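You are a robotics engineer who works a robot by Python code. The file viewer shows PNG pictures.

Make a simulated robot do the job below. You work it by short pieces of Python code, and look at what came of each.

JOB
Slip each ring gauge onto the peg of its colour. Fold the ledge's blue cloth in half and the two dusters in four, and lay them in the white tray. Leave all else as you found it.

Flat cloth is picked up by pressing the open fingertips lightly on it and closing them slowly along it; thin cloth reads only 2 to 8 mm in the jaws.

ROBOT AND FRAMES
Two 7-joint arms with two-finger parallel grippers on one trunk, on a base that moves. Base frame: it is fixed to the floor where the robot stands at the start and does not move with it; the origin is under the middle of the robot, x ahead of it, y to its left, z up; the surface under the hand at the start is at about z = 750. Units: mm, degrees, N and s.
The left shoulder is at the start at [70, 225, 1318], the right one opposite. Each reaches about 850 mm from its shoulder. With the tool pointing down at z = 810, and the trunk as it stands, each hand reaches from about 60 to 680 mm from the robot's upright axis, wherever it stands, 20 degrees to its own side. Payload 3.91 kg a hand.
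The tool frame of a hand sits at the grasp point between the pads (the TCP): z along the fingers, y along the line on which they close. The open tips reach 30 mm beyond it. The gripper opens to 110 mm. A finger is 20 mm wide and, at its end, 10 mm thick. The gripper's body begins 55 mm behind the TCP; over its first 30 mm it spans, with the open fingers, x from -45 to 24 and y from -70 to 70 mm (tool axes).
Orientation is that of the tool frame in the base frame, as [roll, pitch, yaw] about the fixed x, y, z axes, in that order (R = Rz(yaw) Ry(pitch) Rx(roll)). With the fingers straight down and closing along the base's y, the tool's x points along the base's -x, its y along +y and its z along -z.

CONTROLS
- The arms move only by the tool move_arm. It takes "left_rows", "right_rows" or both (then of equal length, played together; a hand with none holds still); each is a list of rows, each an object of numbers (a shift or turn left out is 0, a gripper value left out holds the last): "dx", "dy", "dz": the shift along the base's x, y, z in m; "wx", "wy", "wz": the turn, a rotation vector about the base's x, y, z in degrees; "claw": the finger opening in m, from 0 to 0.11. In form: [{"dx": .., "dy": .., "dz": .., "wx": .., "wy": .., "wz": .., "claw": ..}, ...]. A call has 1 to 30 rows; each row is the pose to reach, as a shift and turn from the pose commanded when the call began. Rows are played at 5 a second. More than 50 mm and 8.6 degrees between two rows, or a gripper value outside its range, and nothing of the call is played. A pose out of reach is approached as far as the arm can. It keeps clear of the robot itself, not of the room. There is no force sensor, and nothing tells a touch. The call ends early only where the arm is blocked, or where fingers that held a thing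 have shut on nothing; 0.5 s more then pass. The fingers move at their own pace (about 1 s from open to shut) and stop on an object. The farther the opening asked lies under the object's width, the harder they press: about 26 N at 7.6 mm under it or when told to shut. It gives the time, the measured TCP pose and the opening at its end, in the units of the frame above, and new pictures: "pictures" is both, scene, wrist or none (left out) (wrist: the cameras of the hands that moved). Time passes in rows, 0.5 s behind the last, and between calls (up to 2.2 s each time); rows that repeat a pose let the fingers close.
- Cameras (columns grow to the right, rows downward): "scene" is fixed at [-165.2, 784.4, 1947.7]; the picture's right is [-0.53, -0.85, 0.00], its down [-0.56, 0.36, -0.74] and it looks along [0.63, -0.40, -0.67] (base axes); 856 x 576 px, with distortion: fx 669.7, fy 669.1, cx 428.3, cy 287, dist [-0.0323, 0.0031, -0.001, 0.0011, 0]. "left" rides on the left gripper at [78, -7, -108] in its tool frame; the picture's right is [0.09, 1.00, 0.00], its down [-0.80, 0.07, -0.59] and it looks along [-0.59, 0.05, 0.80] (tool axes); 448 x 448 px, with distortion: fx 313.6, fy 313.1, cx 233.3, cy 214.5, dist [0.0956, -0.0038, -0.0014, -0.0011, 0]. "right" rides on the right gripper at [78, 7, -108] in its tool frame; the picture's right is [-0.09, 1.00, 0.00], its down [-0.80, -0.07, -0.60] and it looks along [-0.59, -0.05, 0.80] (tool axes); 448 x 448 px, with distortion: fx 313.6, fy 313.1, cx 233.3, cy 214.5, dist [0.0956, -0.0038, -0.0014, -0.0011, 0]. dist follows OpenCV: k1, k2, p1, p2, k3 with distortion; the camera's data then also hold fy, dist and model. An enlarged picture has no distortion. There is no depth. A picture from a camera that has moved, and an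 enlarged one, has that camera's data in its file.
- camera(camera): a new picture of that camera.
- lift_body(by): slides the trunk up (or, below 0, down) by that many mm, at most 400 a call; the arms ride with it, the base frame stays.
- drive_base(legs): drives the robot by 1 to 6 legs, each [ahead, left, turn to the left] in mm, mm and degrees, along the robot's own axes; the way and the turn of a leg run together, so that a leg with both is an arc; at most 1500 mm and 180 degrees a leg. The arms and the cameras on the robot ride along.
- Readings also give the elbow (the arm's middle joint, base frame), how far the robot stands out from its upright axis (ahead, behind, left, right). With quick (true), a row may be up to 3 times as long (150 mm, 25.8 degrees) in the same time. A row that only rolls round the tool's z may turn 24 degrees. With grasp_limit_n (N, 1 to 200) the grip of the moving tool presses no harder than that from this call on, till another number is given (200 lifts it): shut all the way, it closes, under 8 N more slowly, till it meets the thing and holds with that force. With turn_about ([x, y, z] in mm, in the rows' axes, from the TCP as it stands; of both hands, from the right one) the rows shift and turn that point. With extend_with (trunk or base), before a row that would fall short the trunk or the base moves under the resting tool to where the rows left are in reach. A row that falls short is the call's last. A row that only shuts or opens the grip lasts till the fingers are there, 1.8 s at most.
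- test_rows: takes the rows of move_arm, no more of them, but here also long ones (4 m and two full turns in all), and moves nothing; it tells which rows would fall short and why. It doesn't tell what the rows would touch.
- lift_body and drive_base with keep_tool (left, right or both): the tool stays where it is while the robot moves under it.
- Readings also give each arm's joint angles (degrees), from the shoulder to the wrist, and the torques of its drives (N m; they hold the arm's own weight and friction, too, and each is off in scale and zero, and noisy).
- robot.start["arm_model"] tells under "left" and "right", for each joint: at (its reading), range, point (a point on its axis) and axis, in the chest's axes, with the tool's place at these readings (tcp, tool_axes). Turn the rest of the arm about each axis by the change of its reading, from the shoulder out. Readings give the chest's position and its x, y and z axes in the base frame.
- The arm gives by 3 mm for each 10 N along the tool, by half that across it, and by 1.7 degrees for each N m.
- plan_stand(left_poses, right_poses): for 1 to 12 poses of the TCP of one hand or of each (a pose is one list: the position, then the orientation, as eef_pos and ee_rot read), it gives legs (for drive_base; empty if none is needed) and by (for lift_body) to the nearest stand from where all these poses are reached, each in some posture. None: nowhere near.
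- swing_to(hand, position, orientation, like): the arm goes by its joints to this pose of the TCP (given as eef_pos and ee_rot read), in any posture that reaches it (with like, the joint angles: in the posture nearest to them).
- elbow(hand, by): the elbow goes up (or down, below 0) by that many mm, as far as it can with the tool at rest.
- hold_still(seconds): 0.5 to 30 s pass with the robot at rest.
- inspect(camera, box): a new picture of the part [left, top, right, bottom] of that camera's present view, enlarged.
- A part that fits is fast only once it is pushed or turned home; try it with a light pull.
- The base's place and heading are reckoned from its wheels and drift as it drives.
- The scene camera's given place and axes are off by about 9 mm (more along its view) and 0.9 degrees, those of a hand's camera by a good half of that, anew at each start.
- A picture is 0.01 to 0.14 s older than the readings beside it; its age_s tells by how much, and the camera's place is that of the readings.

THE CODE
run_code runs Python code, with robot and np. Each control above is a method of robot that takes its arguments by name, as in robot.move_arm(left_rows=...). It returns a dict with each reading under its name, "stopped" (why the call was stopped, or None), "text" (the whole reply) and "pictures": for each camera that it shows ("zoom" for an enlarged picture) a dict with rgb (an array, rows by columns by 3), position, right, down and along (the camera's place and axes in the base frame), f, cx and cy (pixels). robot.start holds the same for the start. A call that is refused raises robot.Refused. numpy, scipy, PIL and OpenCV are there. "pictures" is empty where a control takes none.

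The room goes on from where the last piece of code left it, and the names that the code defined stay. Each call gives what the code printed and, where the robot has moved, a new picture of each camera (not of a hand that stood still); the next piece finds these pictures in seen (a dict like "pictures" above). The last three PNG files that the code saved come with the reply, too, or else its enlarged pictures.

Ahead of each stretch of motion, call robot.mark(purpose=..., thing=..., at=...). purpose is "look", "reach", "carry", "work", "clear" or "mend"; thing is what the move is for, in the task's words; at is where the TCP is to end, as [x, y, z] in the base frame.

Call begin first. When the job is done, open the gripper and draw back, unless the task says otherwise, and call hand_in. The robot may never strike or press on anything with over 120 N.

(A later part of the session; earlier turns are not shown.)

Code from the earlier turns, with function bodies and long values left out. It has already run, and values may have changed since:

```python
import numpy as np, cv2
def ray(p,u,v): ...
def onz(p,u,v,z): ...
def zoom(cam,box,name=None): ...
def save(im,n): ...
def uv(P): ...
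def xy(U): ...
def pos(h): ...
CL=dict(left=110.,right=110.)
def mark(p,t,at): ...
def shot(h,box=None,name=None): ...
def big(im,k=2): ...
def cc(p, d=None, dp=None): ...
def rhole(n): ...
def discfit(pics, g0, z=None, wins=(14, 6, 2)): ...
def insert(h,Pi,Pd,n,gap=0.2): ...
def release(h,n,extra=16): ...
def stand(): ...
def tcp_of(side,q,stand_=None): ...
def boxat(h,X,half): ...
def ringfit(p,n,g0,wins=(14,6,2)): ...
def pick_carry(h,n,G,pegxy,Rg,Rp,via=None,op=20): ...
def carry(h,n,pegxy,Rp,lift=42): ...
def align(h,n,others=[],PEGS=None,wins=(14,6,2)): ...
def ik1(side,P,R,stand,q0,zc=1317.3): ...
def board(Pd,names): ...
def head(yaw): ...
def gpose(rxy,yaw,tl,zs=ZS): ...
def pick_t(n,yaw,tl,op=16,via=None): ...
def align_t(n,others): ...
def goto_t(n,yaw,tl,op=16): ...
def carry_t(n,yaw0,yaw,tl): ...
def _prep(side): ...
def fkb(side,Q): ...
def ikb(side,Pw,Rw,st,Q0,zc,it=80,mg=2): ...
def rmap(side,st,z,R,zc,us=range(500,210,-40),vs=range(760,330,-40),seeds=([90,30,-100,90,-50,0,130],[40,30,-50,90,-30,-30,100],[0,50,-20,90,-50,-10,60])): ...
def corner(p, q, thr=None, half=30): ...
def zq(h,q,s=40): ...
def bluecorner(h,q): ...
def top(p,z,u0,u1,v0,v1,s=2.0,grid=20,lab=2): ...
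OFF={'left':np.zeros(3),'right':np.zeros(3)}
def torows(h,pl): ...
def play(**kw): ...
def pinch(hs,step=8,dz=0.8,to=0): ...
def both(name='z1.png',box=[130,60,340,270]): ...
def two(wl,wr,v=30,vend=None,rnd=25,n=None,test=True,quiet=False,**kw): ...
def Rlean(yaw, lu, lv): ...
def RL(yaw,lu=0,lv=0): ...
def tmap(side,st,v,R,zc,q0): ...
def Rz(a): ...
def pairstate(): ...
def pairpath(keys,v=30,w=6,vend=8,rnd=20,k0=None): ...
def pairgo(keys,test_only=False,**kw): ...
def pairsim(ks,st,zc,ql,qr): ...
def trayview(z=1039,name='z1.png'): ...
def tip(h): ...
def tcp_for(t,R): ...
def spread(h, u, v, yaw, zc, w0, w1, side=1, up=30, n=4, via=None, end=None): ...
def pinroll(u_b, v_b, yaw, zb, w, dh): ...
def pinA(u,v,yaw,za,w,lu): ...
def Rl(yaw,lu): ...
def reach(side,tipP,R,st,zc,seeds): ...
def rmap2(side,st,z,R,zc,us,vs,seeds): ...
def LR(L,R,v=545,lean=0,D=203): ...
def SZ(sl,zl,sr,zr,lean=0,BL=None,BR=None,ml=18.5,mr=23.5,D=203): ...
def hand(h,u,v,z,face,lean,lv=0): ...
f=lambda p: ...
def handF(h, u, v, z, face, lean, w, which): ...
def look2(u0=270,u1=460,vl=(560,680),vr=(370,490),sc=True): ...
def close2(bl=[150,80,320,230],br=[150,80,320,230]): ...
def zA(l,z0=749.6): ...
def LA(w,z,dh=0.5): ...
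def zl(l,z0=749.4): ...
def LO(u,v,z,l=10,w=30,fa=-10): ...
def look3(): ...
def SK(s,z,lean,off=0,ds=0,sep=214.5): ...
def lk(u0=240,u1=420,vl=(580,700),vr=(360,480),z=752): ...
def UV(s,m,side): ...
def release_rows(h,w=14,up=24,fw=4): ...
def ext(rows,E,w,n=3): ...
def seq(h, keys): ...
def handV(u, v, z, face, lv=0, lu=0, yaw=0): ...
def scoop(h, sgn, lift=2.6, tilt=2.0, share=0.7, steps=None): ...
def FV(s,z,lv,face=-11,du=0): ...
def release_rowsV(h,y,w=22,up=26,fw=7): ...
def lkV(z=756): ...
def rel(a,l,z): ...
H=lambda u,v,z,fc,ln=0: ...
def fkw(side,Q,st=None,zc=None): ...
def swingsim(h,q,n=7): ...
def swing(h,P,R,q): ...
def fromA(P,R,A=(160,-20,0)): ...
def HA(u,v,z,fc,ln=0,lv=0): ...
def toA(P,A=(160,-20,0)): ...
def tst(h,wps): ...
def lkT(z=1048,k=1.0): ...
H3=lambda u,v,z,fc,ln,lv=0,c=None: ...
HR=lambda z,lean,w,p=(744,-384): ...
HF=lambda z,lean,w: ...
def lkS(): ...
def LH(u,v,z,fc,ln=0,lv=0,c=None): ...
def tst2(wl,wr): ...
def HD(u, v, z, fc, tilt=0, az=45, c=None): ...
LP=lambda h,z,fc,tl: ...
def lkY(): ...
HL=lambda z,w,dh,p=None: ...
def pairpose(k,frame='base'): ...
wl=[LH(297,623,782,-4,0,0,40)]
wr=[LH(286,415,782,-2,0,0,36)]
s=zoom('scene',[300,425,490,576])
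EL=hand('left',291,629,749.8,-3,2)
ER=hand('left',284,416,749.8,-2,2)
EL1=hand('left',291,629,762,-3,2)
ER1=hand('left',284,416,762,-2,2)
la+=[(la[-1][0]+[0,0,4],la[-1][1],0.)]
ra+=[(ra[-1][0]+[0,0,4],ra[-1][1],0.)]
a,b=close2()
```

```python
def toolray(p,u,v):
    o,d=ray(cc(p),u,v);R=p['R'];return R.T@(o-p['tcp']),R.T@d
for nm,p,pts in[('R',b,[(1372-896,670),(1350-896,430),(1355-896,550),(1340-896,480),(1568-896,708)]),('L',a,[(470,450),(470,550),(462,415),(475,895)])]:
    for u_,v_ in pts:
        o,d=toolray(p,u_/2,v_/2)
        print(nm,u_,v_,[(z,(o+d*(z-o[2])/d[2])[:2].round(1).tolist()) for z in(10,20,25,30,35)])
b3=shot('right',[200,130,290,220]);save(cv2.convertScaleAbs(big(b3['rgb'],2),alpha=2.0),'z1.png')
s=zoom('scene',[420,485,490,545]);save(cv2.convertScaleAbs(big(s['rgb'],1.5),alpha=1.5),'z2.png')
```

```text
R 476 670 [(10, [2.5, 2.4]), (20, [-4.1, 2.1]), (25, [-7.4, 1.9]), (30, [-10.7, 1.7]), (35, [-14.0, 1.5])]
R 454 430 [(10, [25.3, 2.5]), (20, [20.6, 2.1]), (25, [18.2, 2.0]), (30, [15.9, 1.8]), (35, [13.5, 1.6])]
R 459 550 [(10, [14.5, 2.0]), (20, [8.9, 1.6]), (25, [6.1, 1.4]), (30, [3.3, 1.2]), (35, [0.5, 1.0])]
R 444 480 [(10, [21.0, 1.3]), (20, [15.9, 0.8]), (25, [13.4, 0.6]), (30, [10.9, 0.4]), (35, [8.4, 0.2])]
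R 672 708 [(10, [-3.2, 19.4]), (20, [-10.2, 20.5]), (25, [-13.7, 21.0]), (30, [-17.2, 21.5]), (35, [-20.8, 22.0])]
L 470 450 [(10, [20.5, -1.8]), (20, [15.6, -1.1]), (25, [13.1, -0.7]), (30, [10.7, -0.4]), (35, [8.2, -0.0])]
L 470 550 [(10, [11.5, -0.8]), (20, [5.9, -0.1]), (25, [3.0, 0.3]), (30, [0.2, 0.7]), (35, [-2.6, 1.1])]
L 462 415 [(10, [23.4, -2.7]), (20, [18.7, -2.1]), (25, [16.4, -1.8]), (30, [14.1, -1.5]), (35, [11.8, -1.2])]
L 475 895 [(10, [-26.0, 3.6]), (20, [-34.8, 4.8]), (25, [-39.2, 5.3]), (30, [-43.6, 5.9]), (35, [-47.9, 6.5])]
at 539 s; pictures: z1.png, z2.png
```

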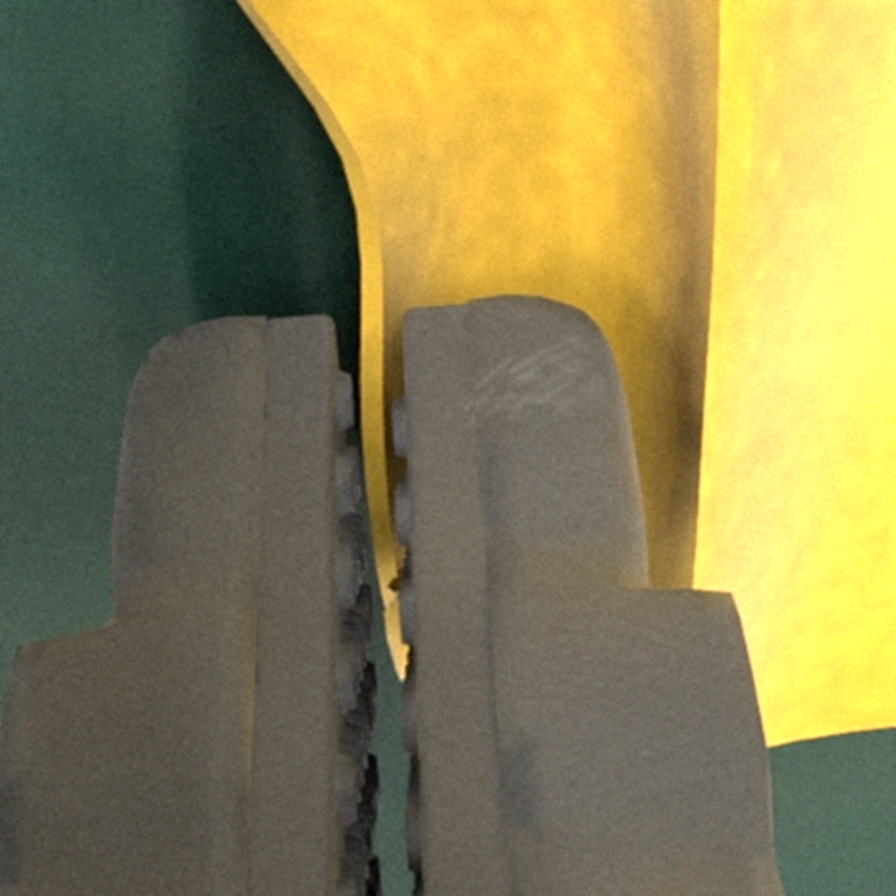

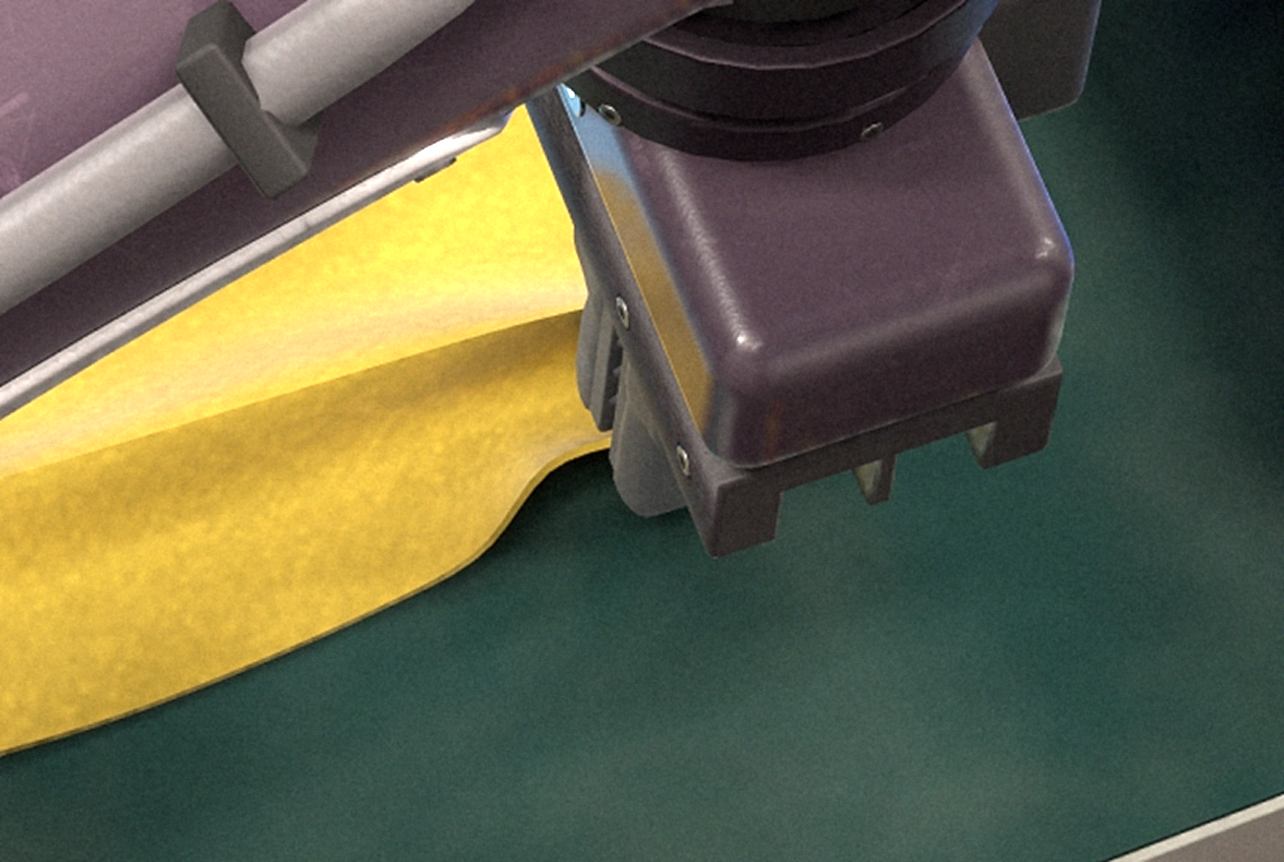

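```python
mark('work','yellow duster, draw out the rolled far edge',xy([200,524,818]))
print(pairstate())
r=pairgo([[270,523,774,-5.5,212.5,0,0,0,0],[200,524,788,-6.5,212,-2,0,0,0]],v=18,vend=7)
a=shot('left');b=shot('right');s=zoom('scene',[300,425,490,576])
save(np.hstack([big(a['rgb'],2),big(b['rgb'],2)]),'z1.png')
save(cv2.convertScaleAbs(big(s['rgb'],1.5),alpha=1.2),'z2.png')
save(cv2.convertScaleAbs(np.hstack([top(a,752,180,500,520,700,3),top(b,752,180,500,360,540,3)]),alpha=1.2),'z3.png')
```

```text
[297.1 522.3 758.1  -2.1 213.1   3.6   0.4   0.   -0.9]
7 rows: every row is in reach
left uvz [212.8 629.  818.3] rpy [-178.1    0.3   73.7] w 1.8 q [  49.   57. -106.   99.  -43.  -28.  -11.] el [  25.  726. 1277.]
right uvz [188.  418.7 817.8] rpy [-177.9    0.3   73.8] w 2.0 q [ 28.  -5. -99.  74. -61. -56. -68.] el [ 425.  220. 1136.]
t 540.7 base uv [151.9 235.6] 38.2 chest z 1399.2 stopped None
pair [199.4 523.8 788.1  -6.8 211.8  -2.   -0.3  -0.3   0.5]
at 541 s; pictures: scene, right, left, z1.png, z2.png, z3.png
```

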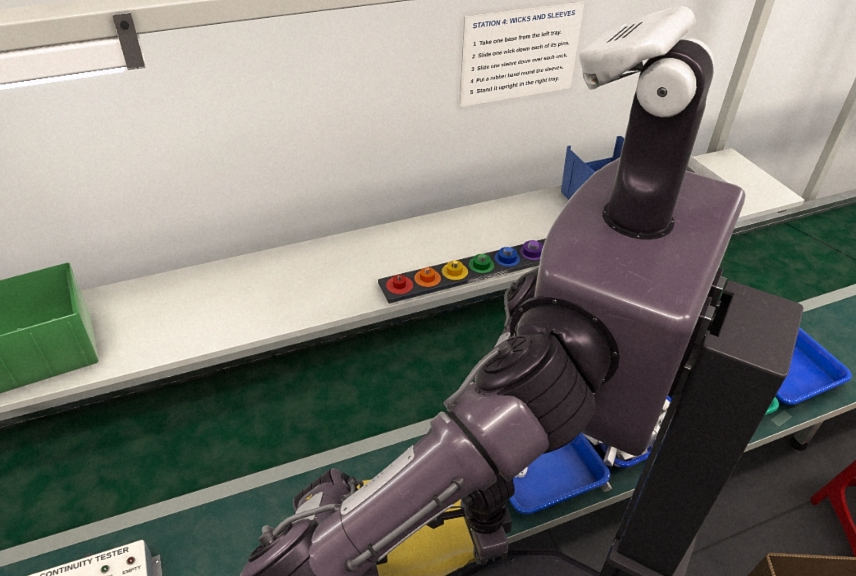

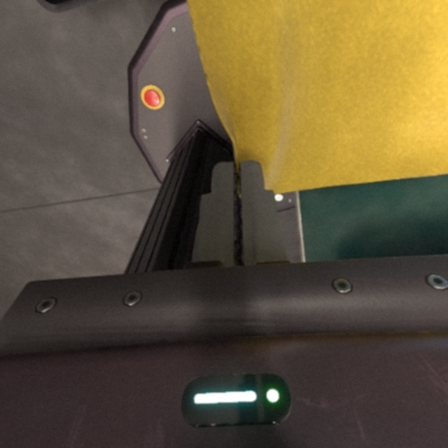

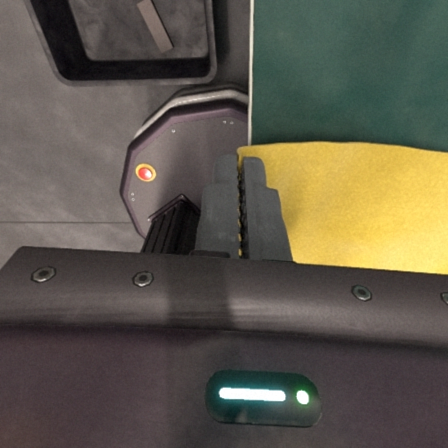

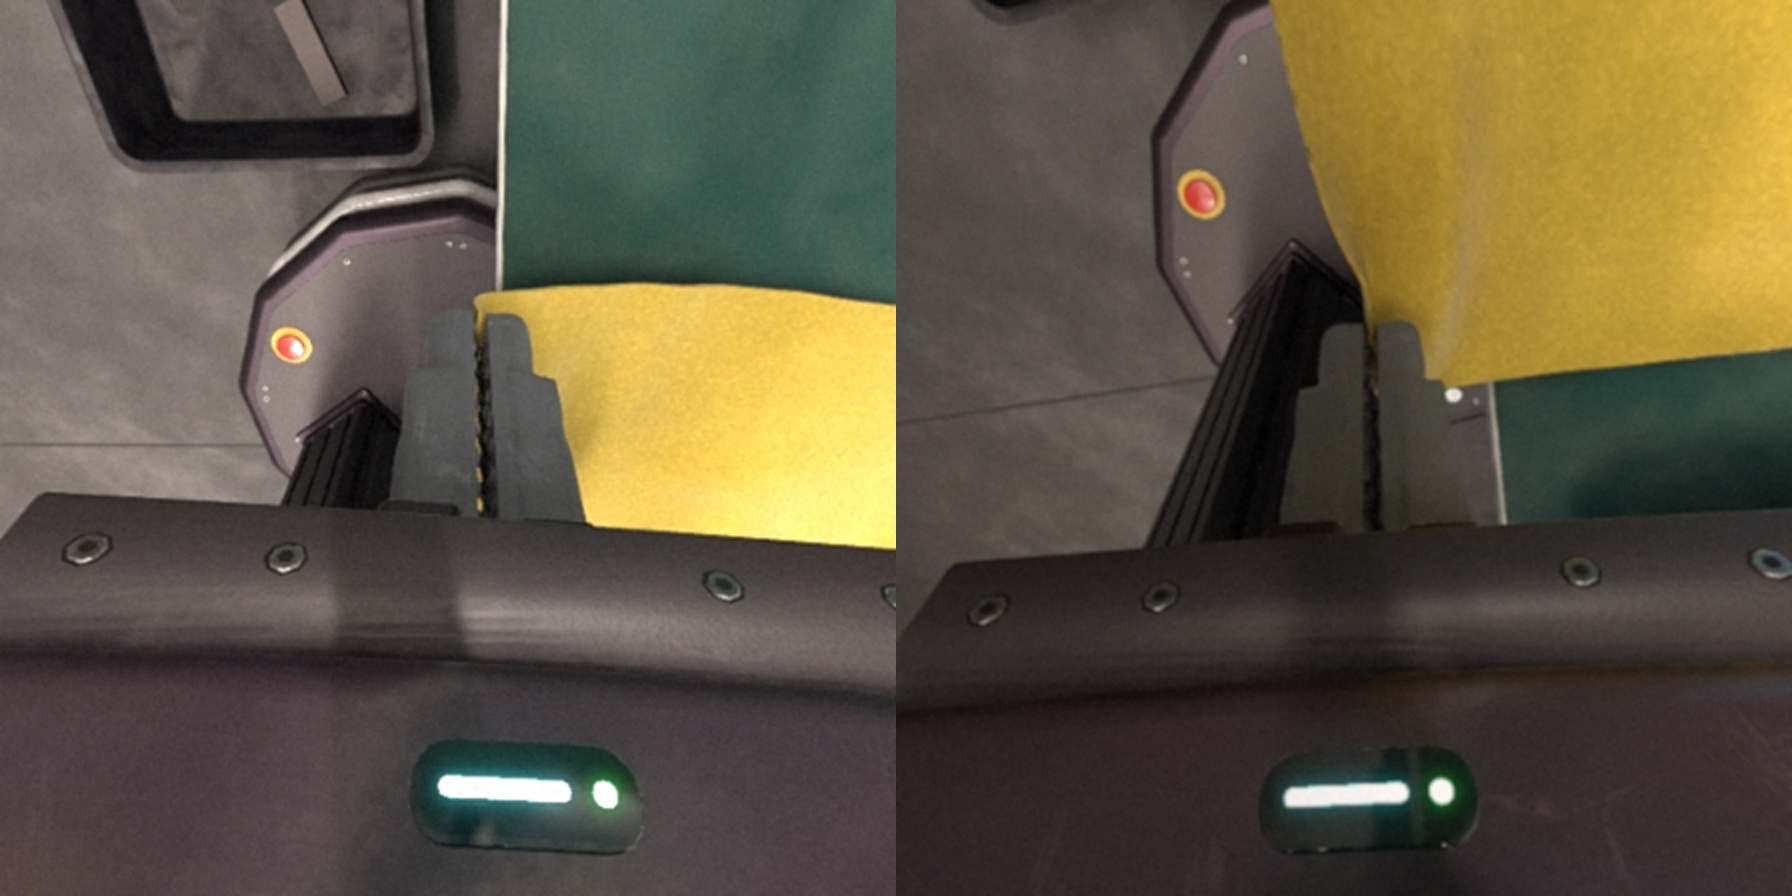

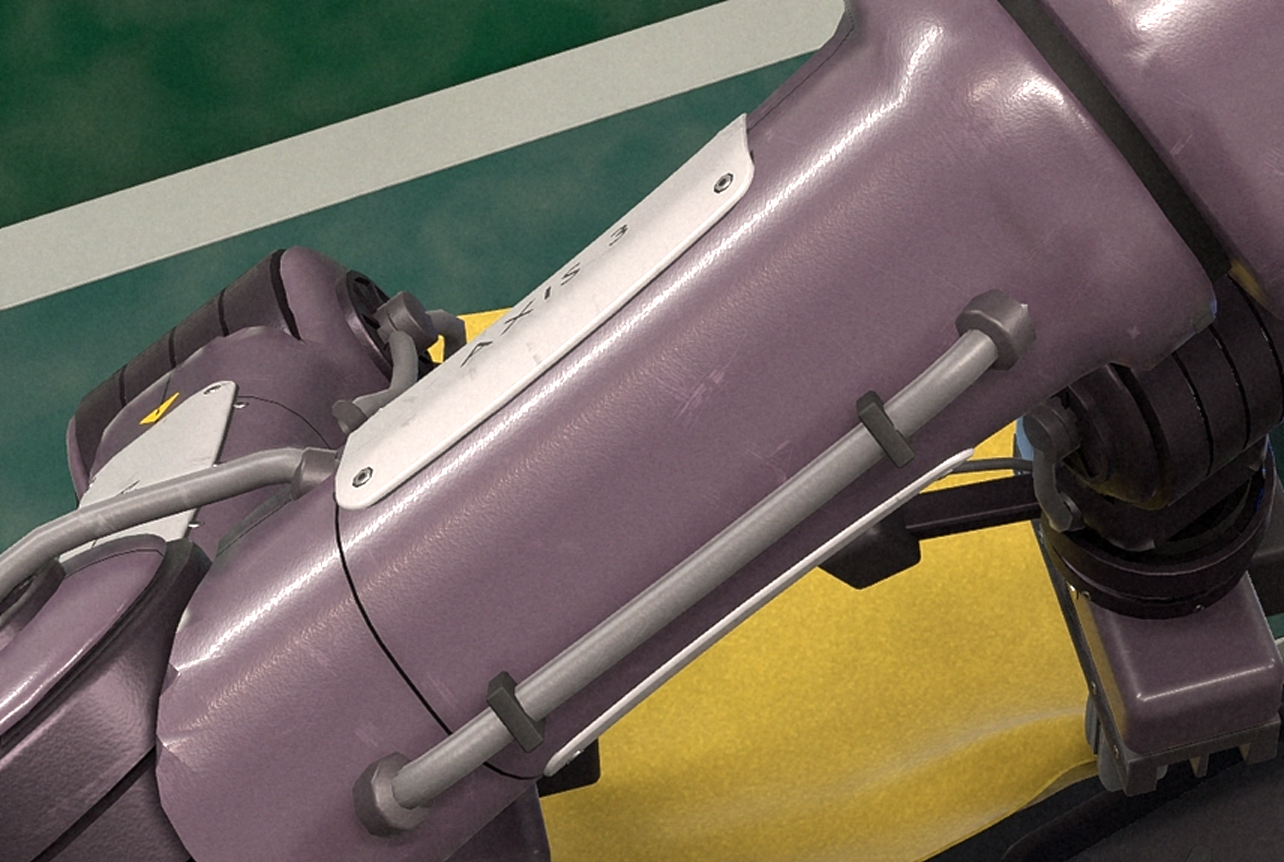

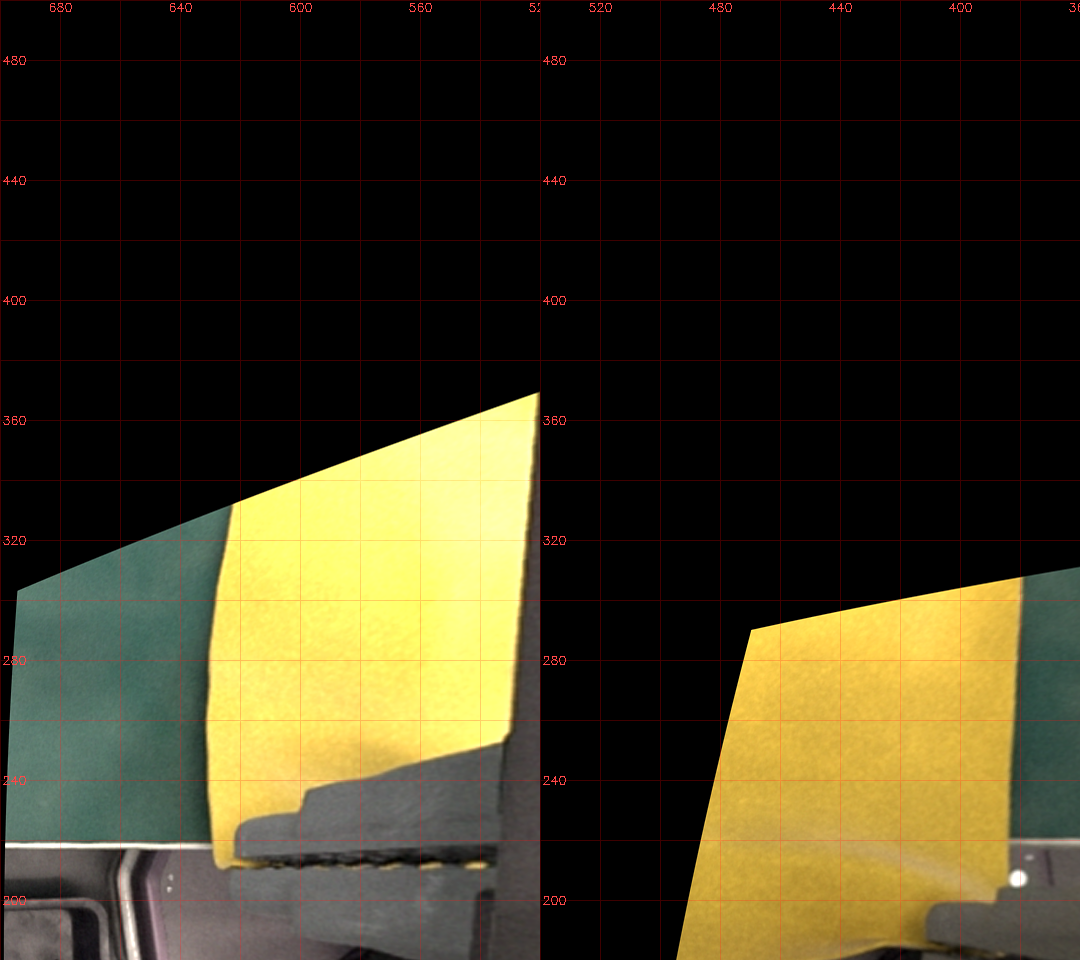

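```python
print(uv(onz(cc(s),480/1.5,312/1.5,753)))
mark('work','yellow duster, first fold',xy([400,500,790]))
r=pairgo([[226,521,822,-8,211.5,-3,0,0,0],[272,515,843,-10,211,-5,0,0,0],[326,507,842,-11,211,-10,0,0,0]],v=22,vend=8)
a=shot('left');b=shot('right');s=zoom('scene',[300,425,490,576])
save(np.hstack([big(a['rgb'],2),big(b['rgb'],2)]),'z1.png')
save(cv2.convertScaleAbs(big(s['rgb'],1.5),alpha=1.2),'z2.png')
save(cv2.convertScaleAbs(np.hstack([top(a,752,260,500,520,680,3.5),top(b,752,260,500,330,490,3.5)]),alpha=1.2),'z3.png')
```

```text
[433.7 557.1 753. ]
9 rows: every row is in reach
left uvz [351.2 609.8 872.1] rpy [-170.    -0.1   69.3] w 1.8 q [  60.   32. -100.   84.  -72.  -22.    4.] el [ 161.  706. 1264.]
right uvz [311.4 402.6 871.2] rpy [-170.    -0.2   68.8] w 2.0 q [ 33.  17. -84.  94. -70. -46. -68.] el [ 515.  143. 1155.]
t 543.0 base uv [151.9 235.6] 38.2 chest z 1399.2 stopped None
pair [326.2 507.3 842.1 -10.9 210.9 -10.    0.1   0.3   0.9]
at 543 s; pictures: scene, right, left, z1.png, z2.png, z3.png
```

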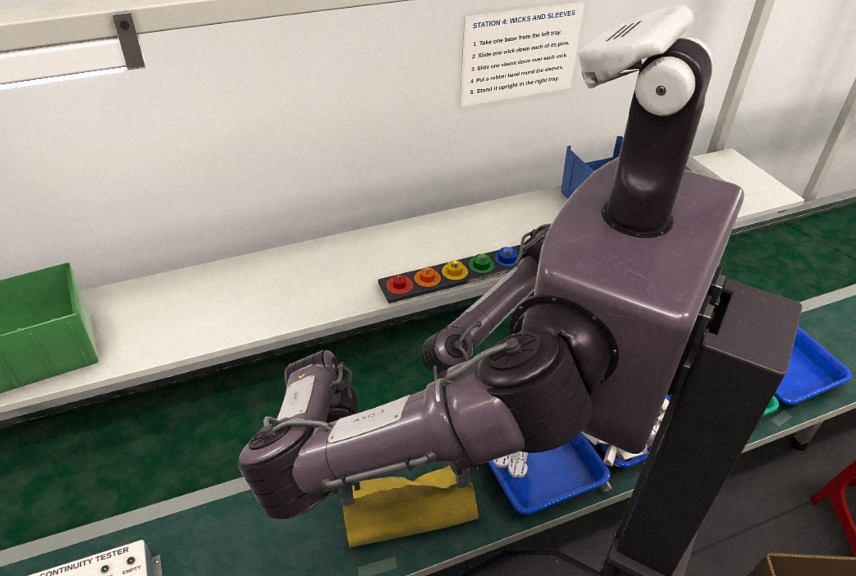

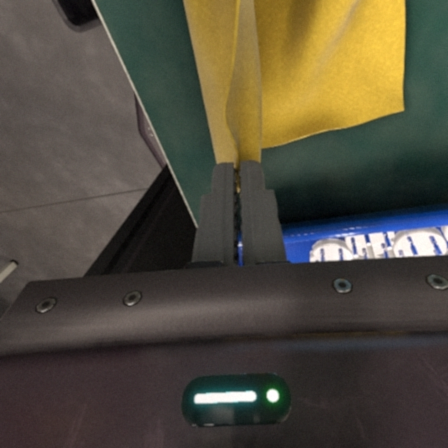

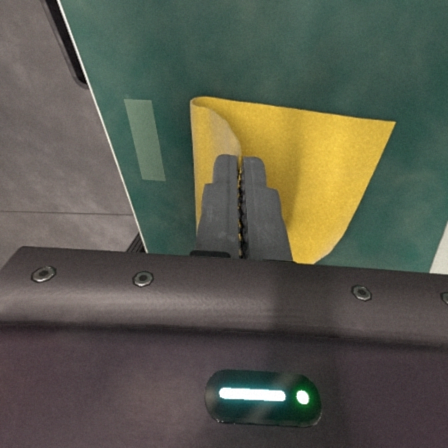

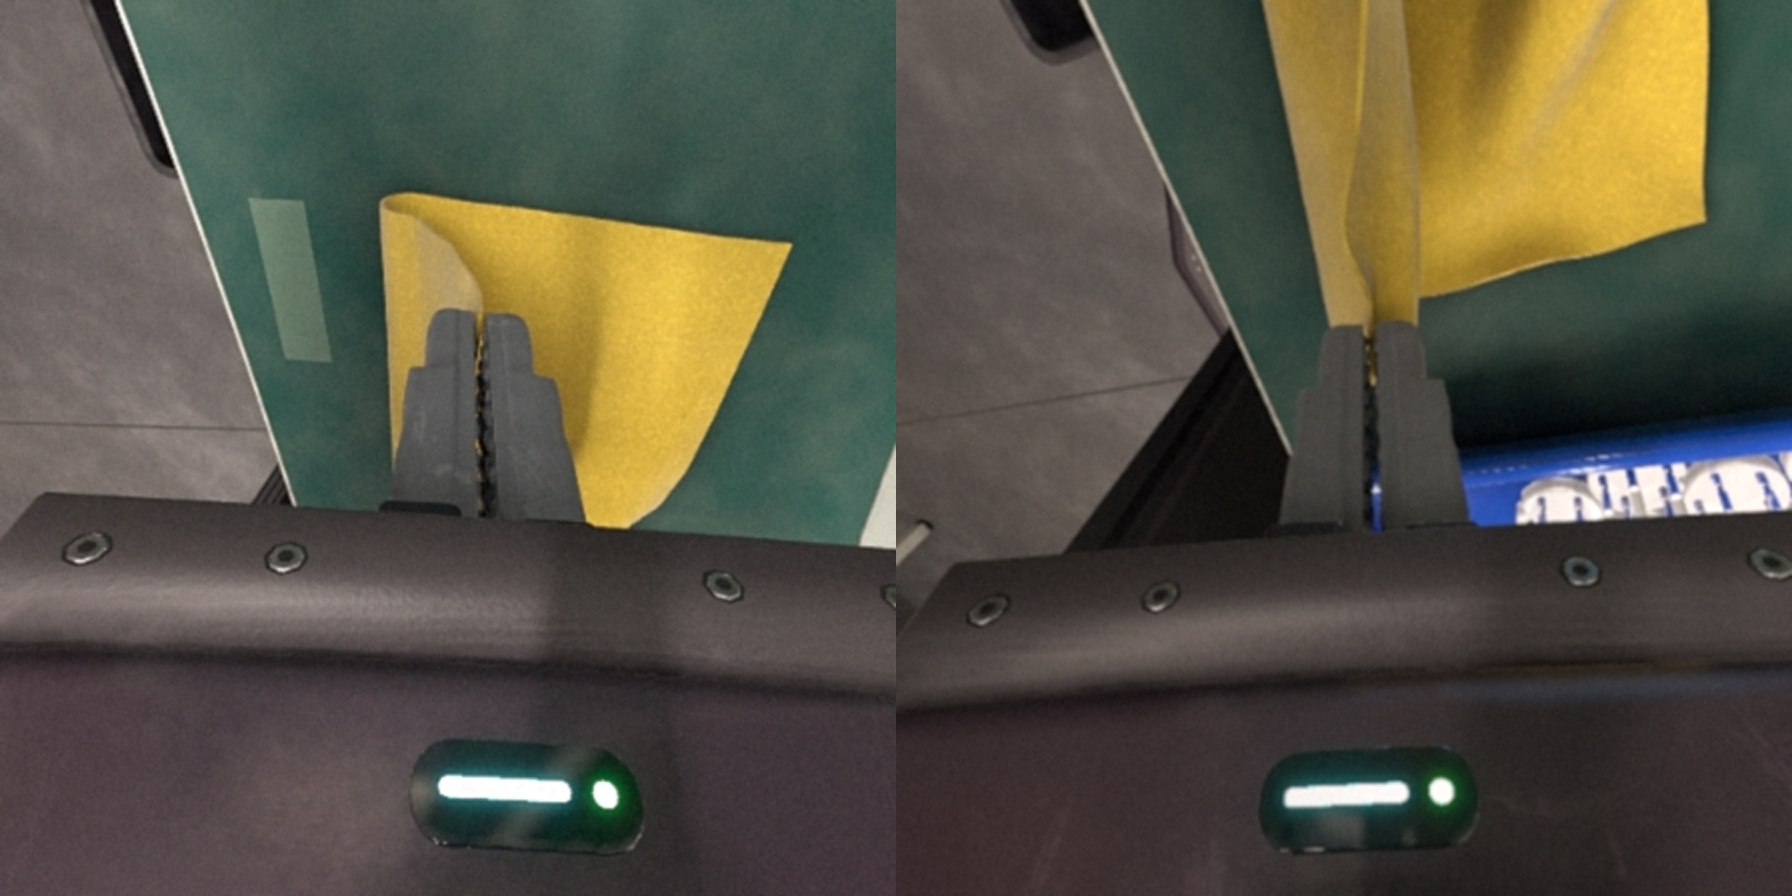

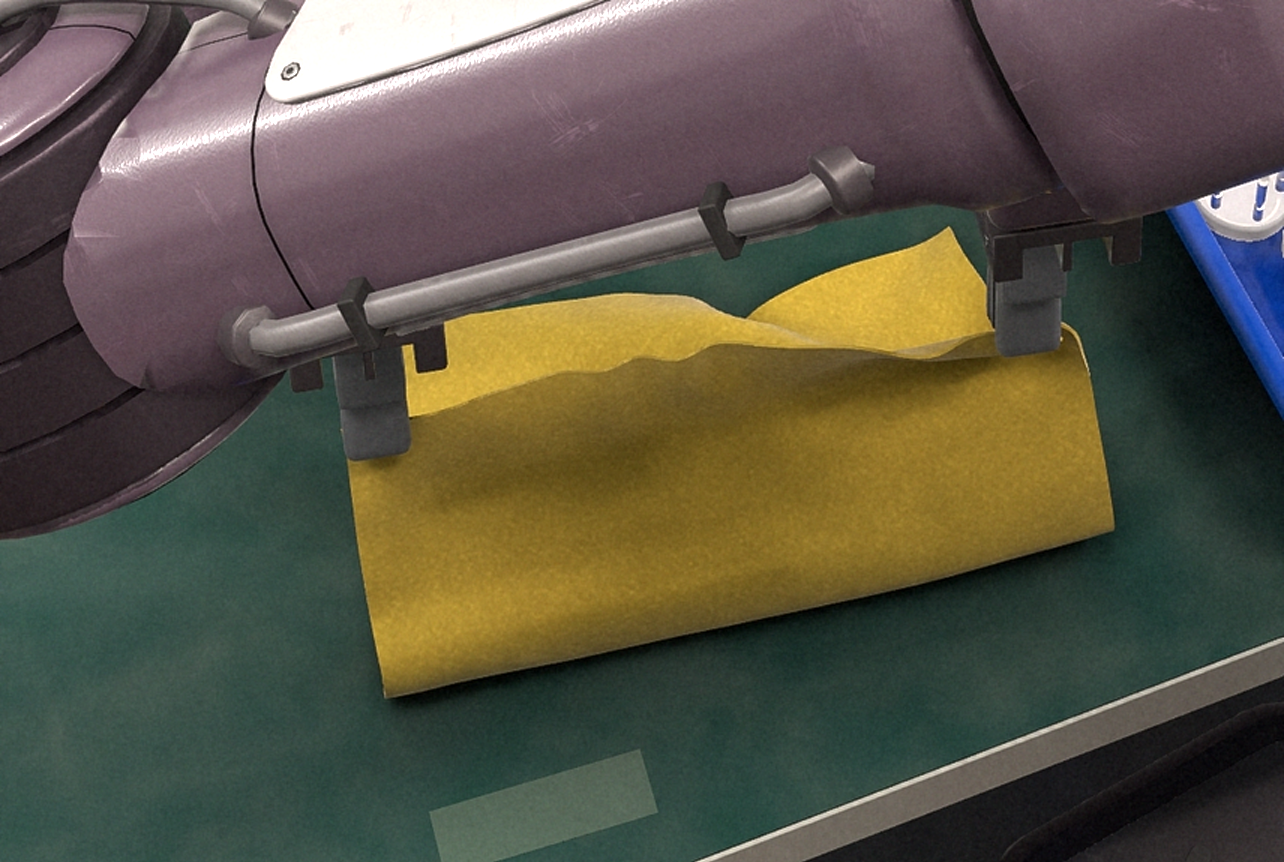

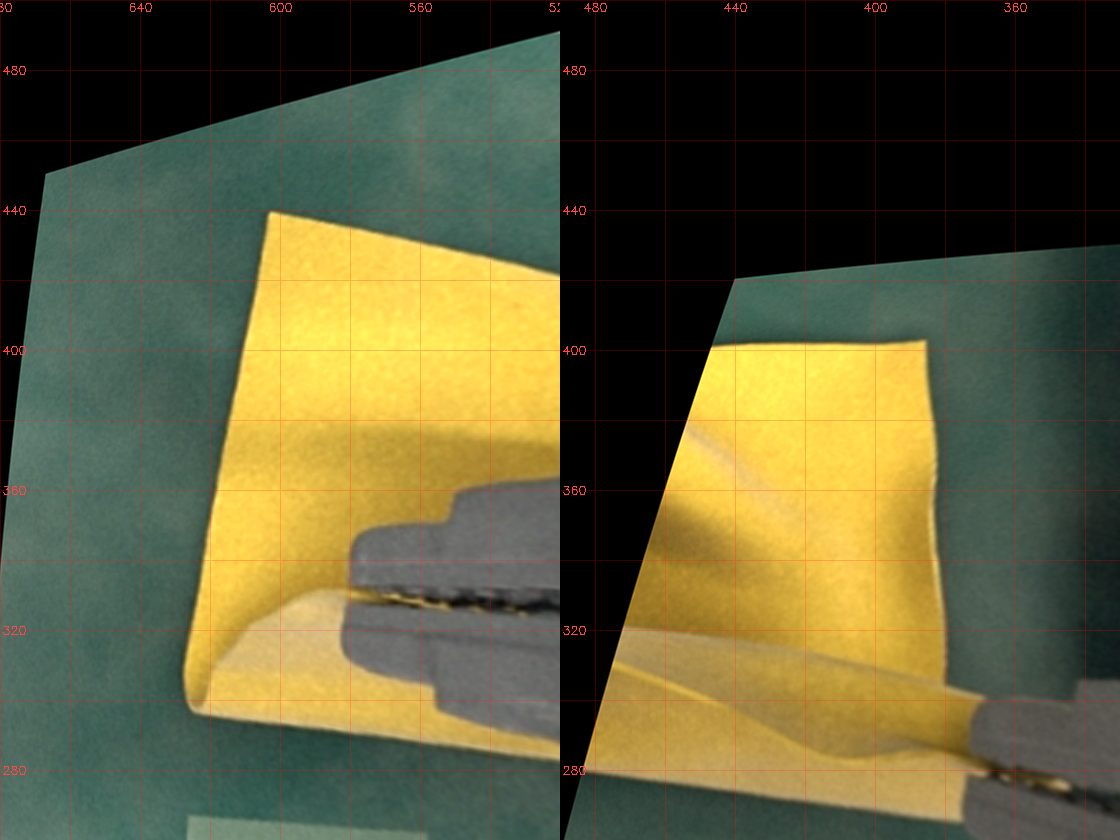

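```python
s2=zoom('scene',[375,455,455,510]);save(cv2.convertScaleAbs(big(s2['rgb'],1.5),alpha=1.3),'z1.png')
a2=shot('left',[250,160,400,290]);b2=shot('right',[240,0,430,160])
save(np.hstack([cv2.convertScaleAbs(big(a2['rgb'],2),alpha=1.1),cv2.convertScaleAbs(big(b2['rgb'],2),alpha=1.1)]),'z2.png')
save(cv2.convertScaleAbs(np.hstack([top(a,752,320,480,420,620,3.5),top(s,752,320,480,370,620,3.5)]),alpha=1.1),'z3.png')
```

```text
at 543 s; pictures: z1.png, z2.png, z3.png
```

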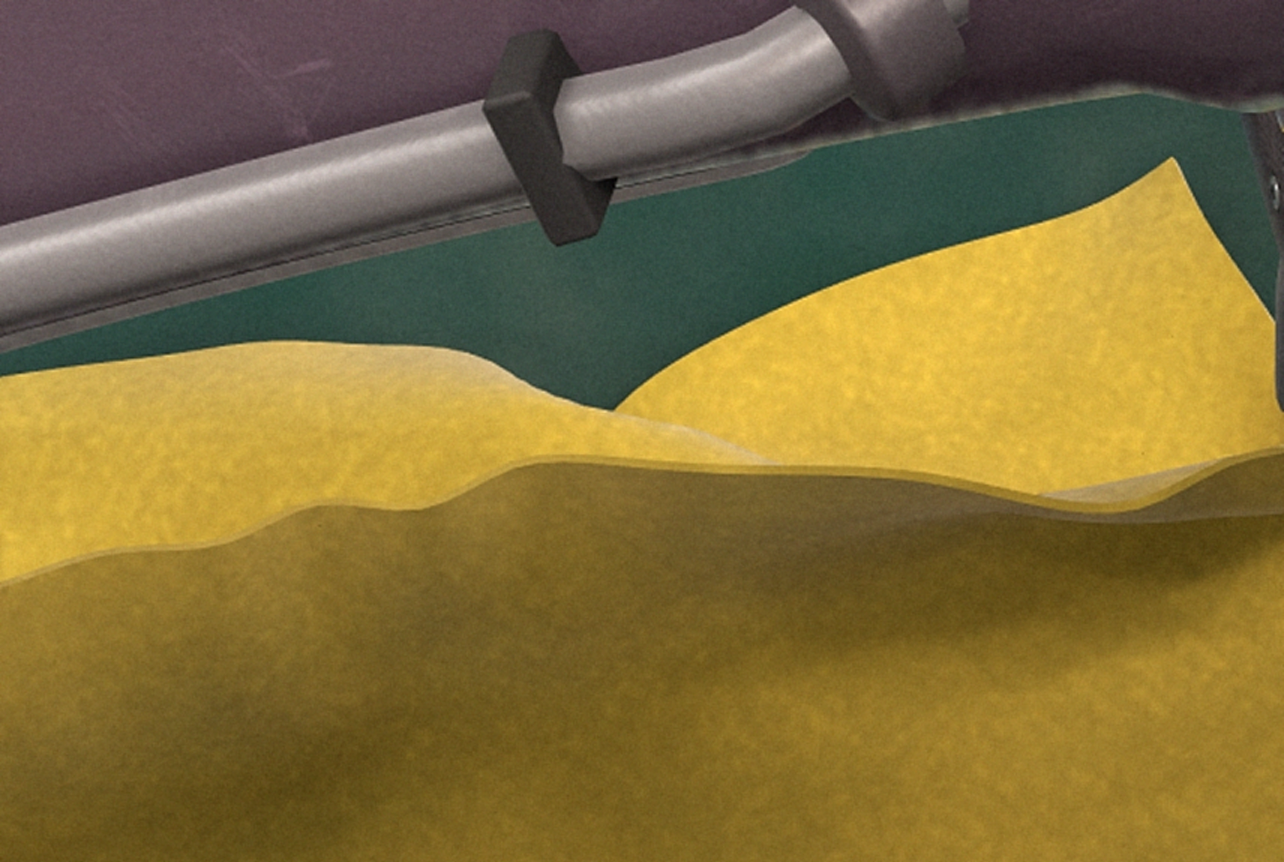

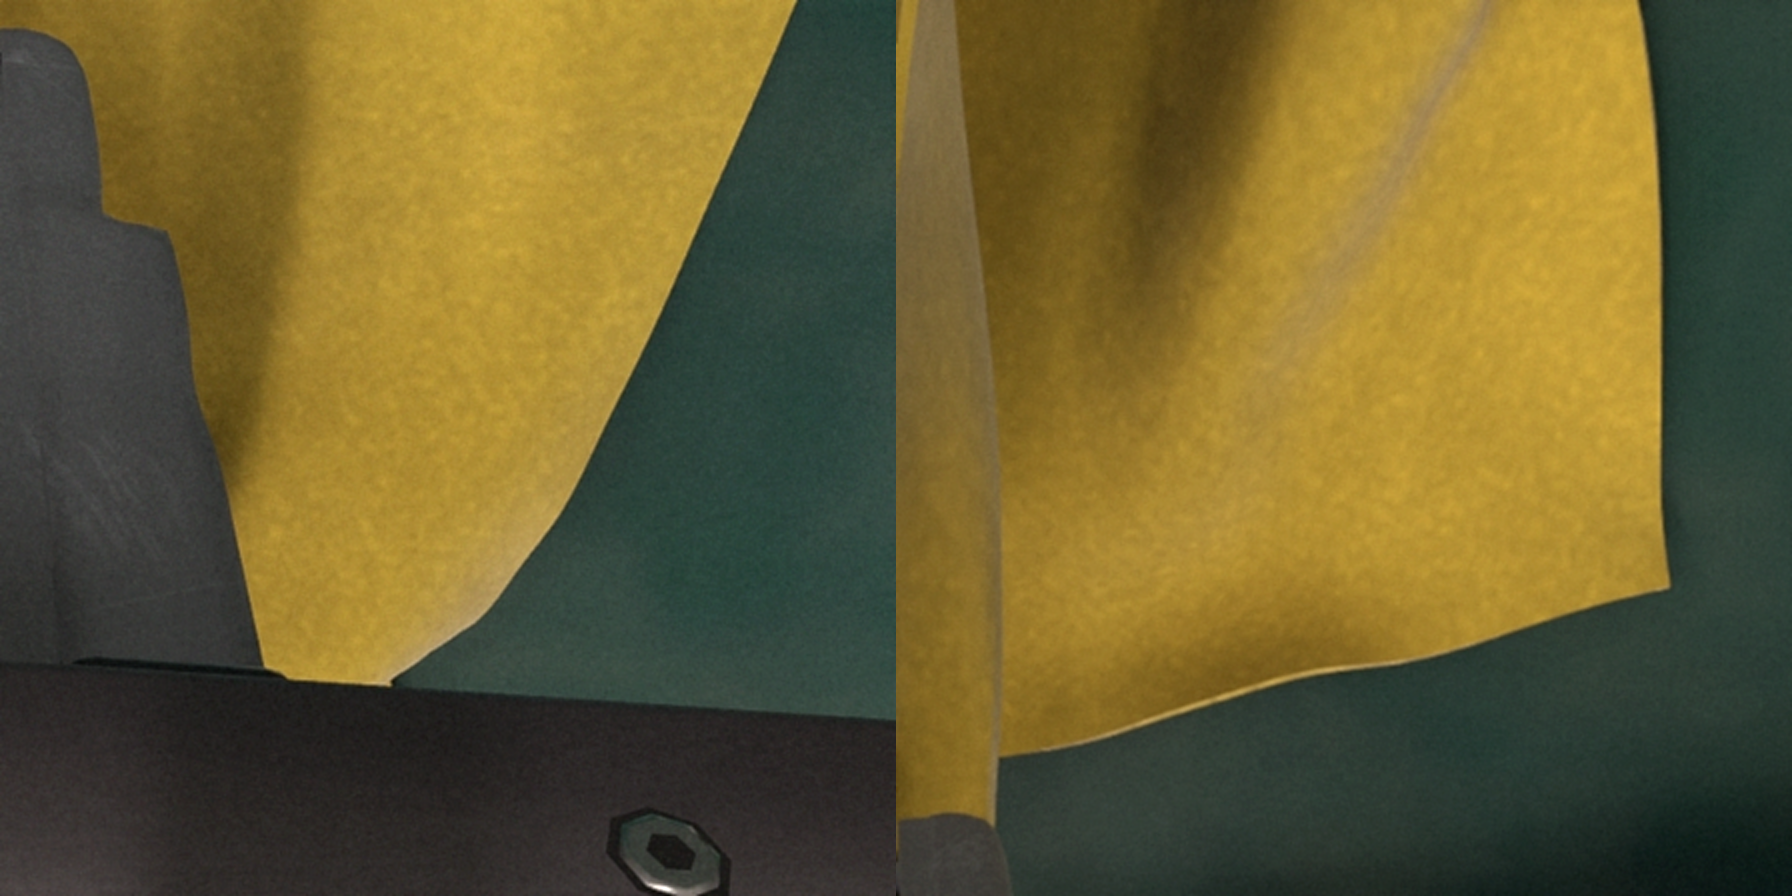

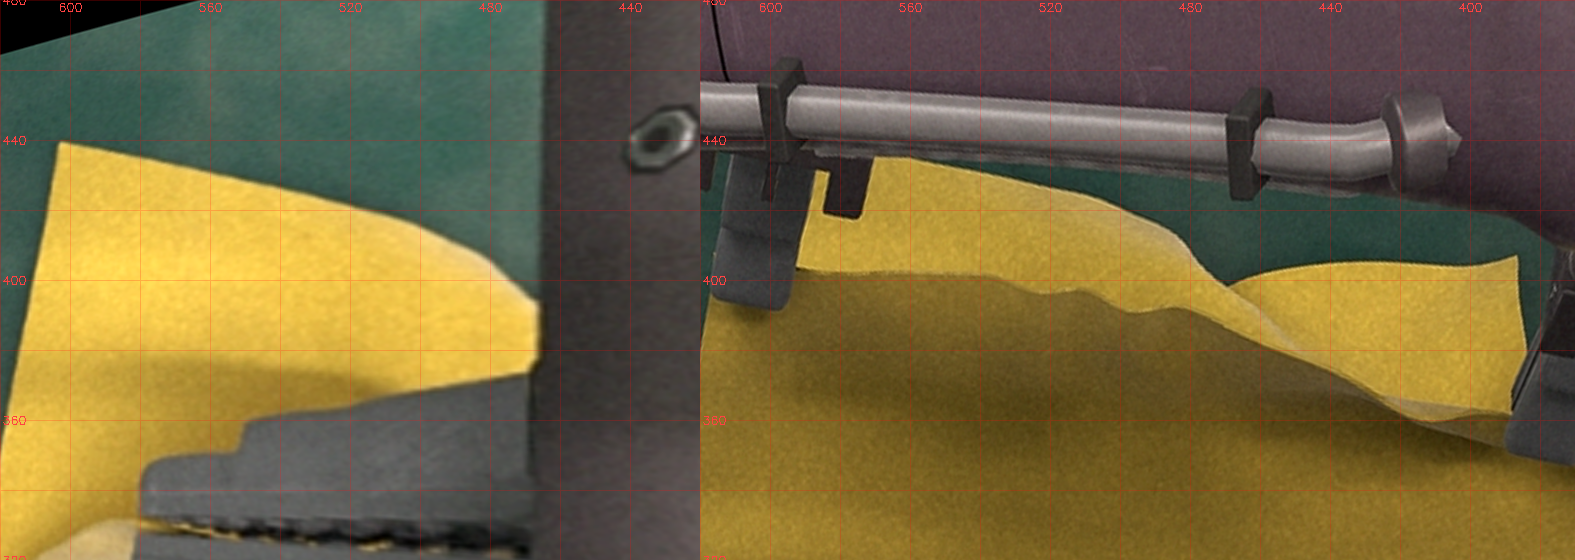

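```python
mark('mend','yellow duster, let the pleat drop out',xy([378,493,992]))
r=pairgo([[350,501,895,-9,211,-6,0,0,-10],[378,493,962,-8,211,-3,0,0,-17]],v=24,vend=8)
a=shot('left');b=shot('right');s=zoom('scene',[300,425,490,576])
save(np.hstack([big(a['rgb'],2),big(b['rgb'],2)]),'z1.png')
save(cv2.convertScaleAbs(big(s['rgb'],1.5),alpha=1.2),'z2.png')
save(cv2.convertScaleAbs(np.hstack([top(a,752,300,500,460,660,3.5),top(b,752,300,500,330,530,3.5)]),alpha=1.2),'z3.png')
```

```text
8 rows: every row is in reach
left uvz [394.3 596.7 982.4] rpy [-176.8   -0.1   72.2] w 1.8 q [  80.   34. -106.  100.  -73.  -12.   20.] el [ 176.  730. 1349.]
right uvz [ 365.5  387.1 1000.3] rpy [-177.2    0.3   72.3] w 2.0 q [ 67.  17. -98. 116. -84. -25. -35.] el [ 600.  207. 1284.]
t 545.5 base uv [151.9 235.6] 38.2 chest z 1400.0 stopped None
pair [378.3 492.1 961.4  -7.8 211.9  -3.    0.1  -0.3 -17.9]
at 546 s; pictures: scene, right, left, z1.png, z2.png, z3.png
```

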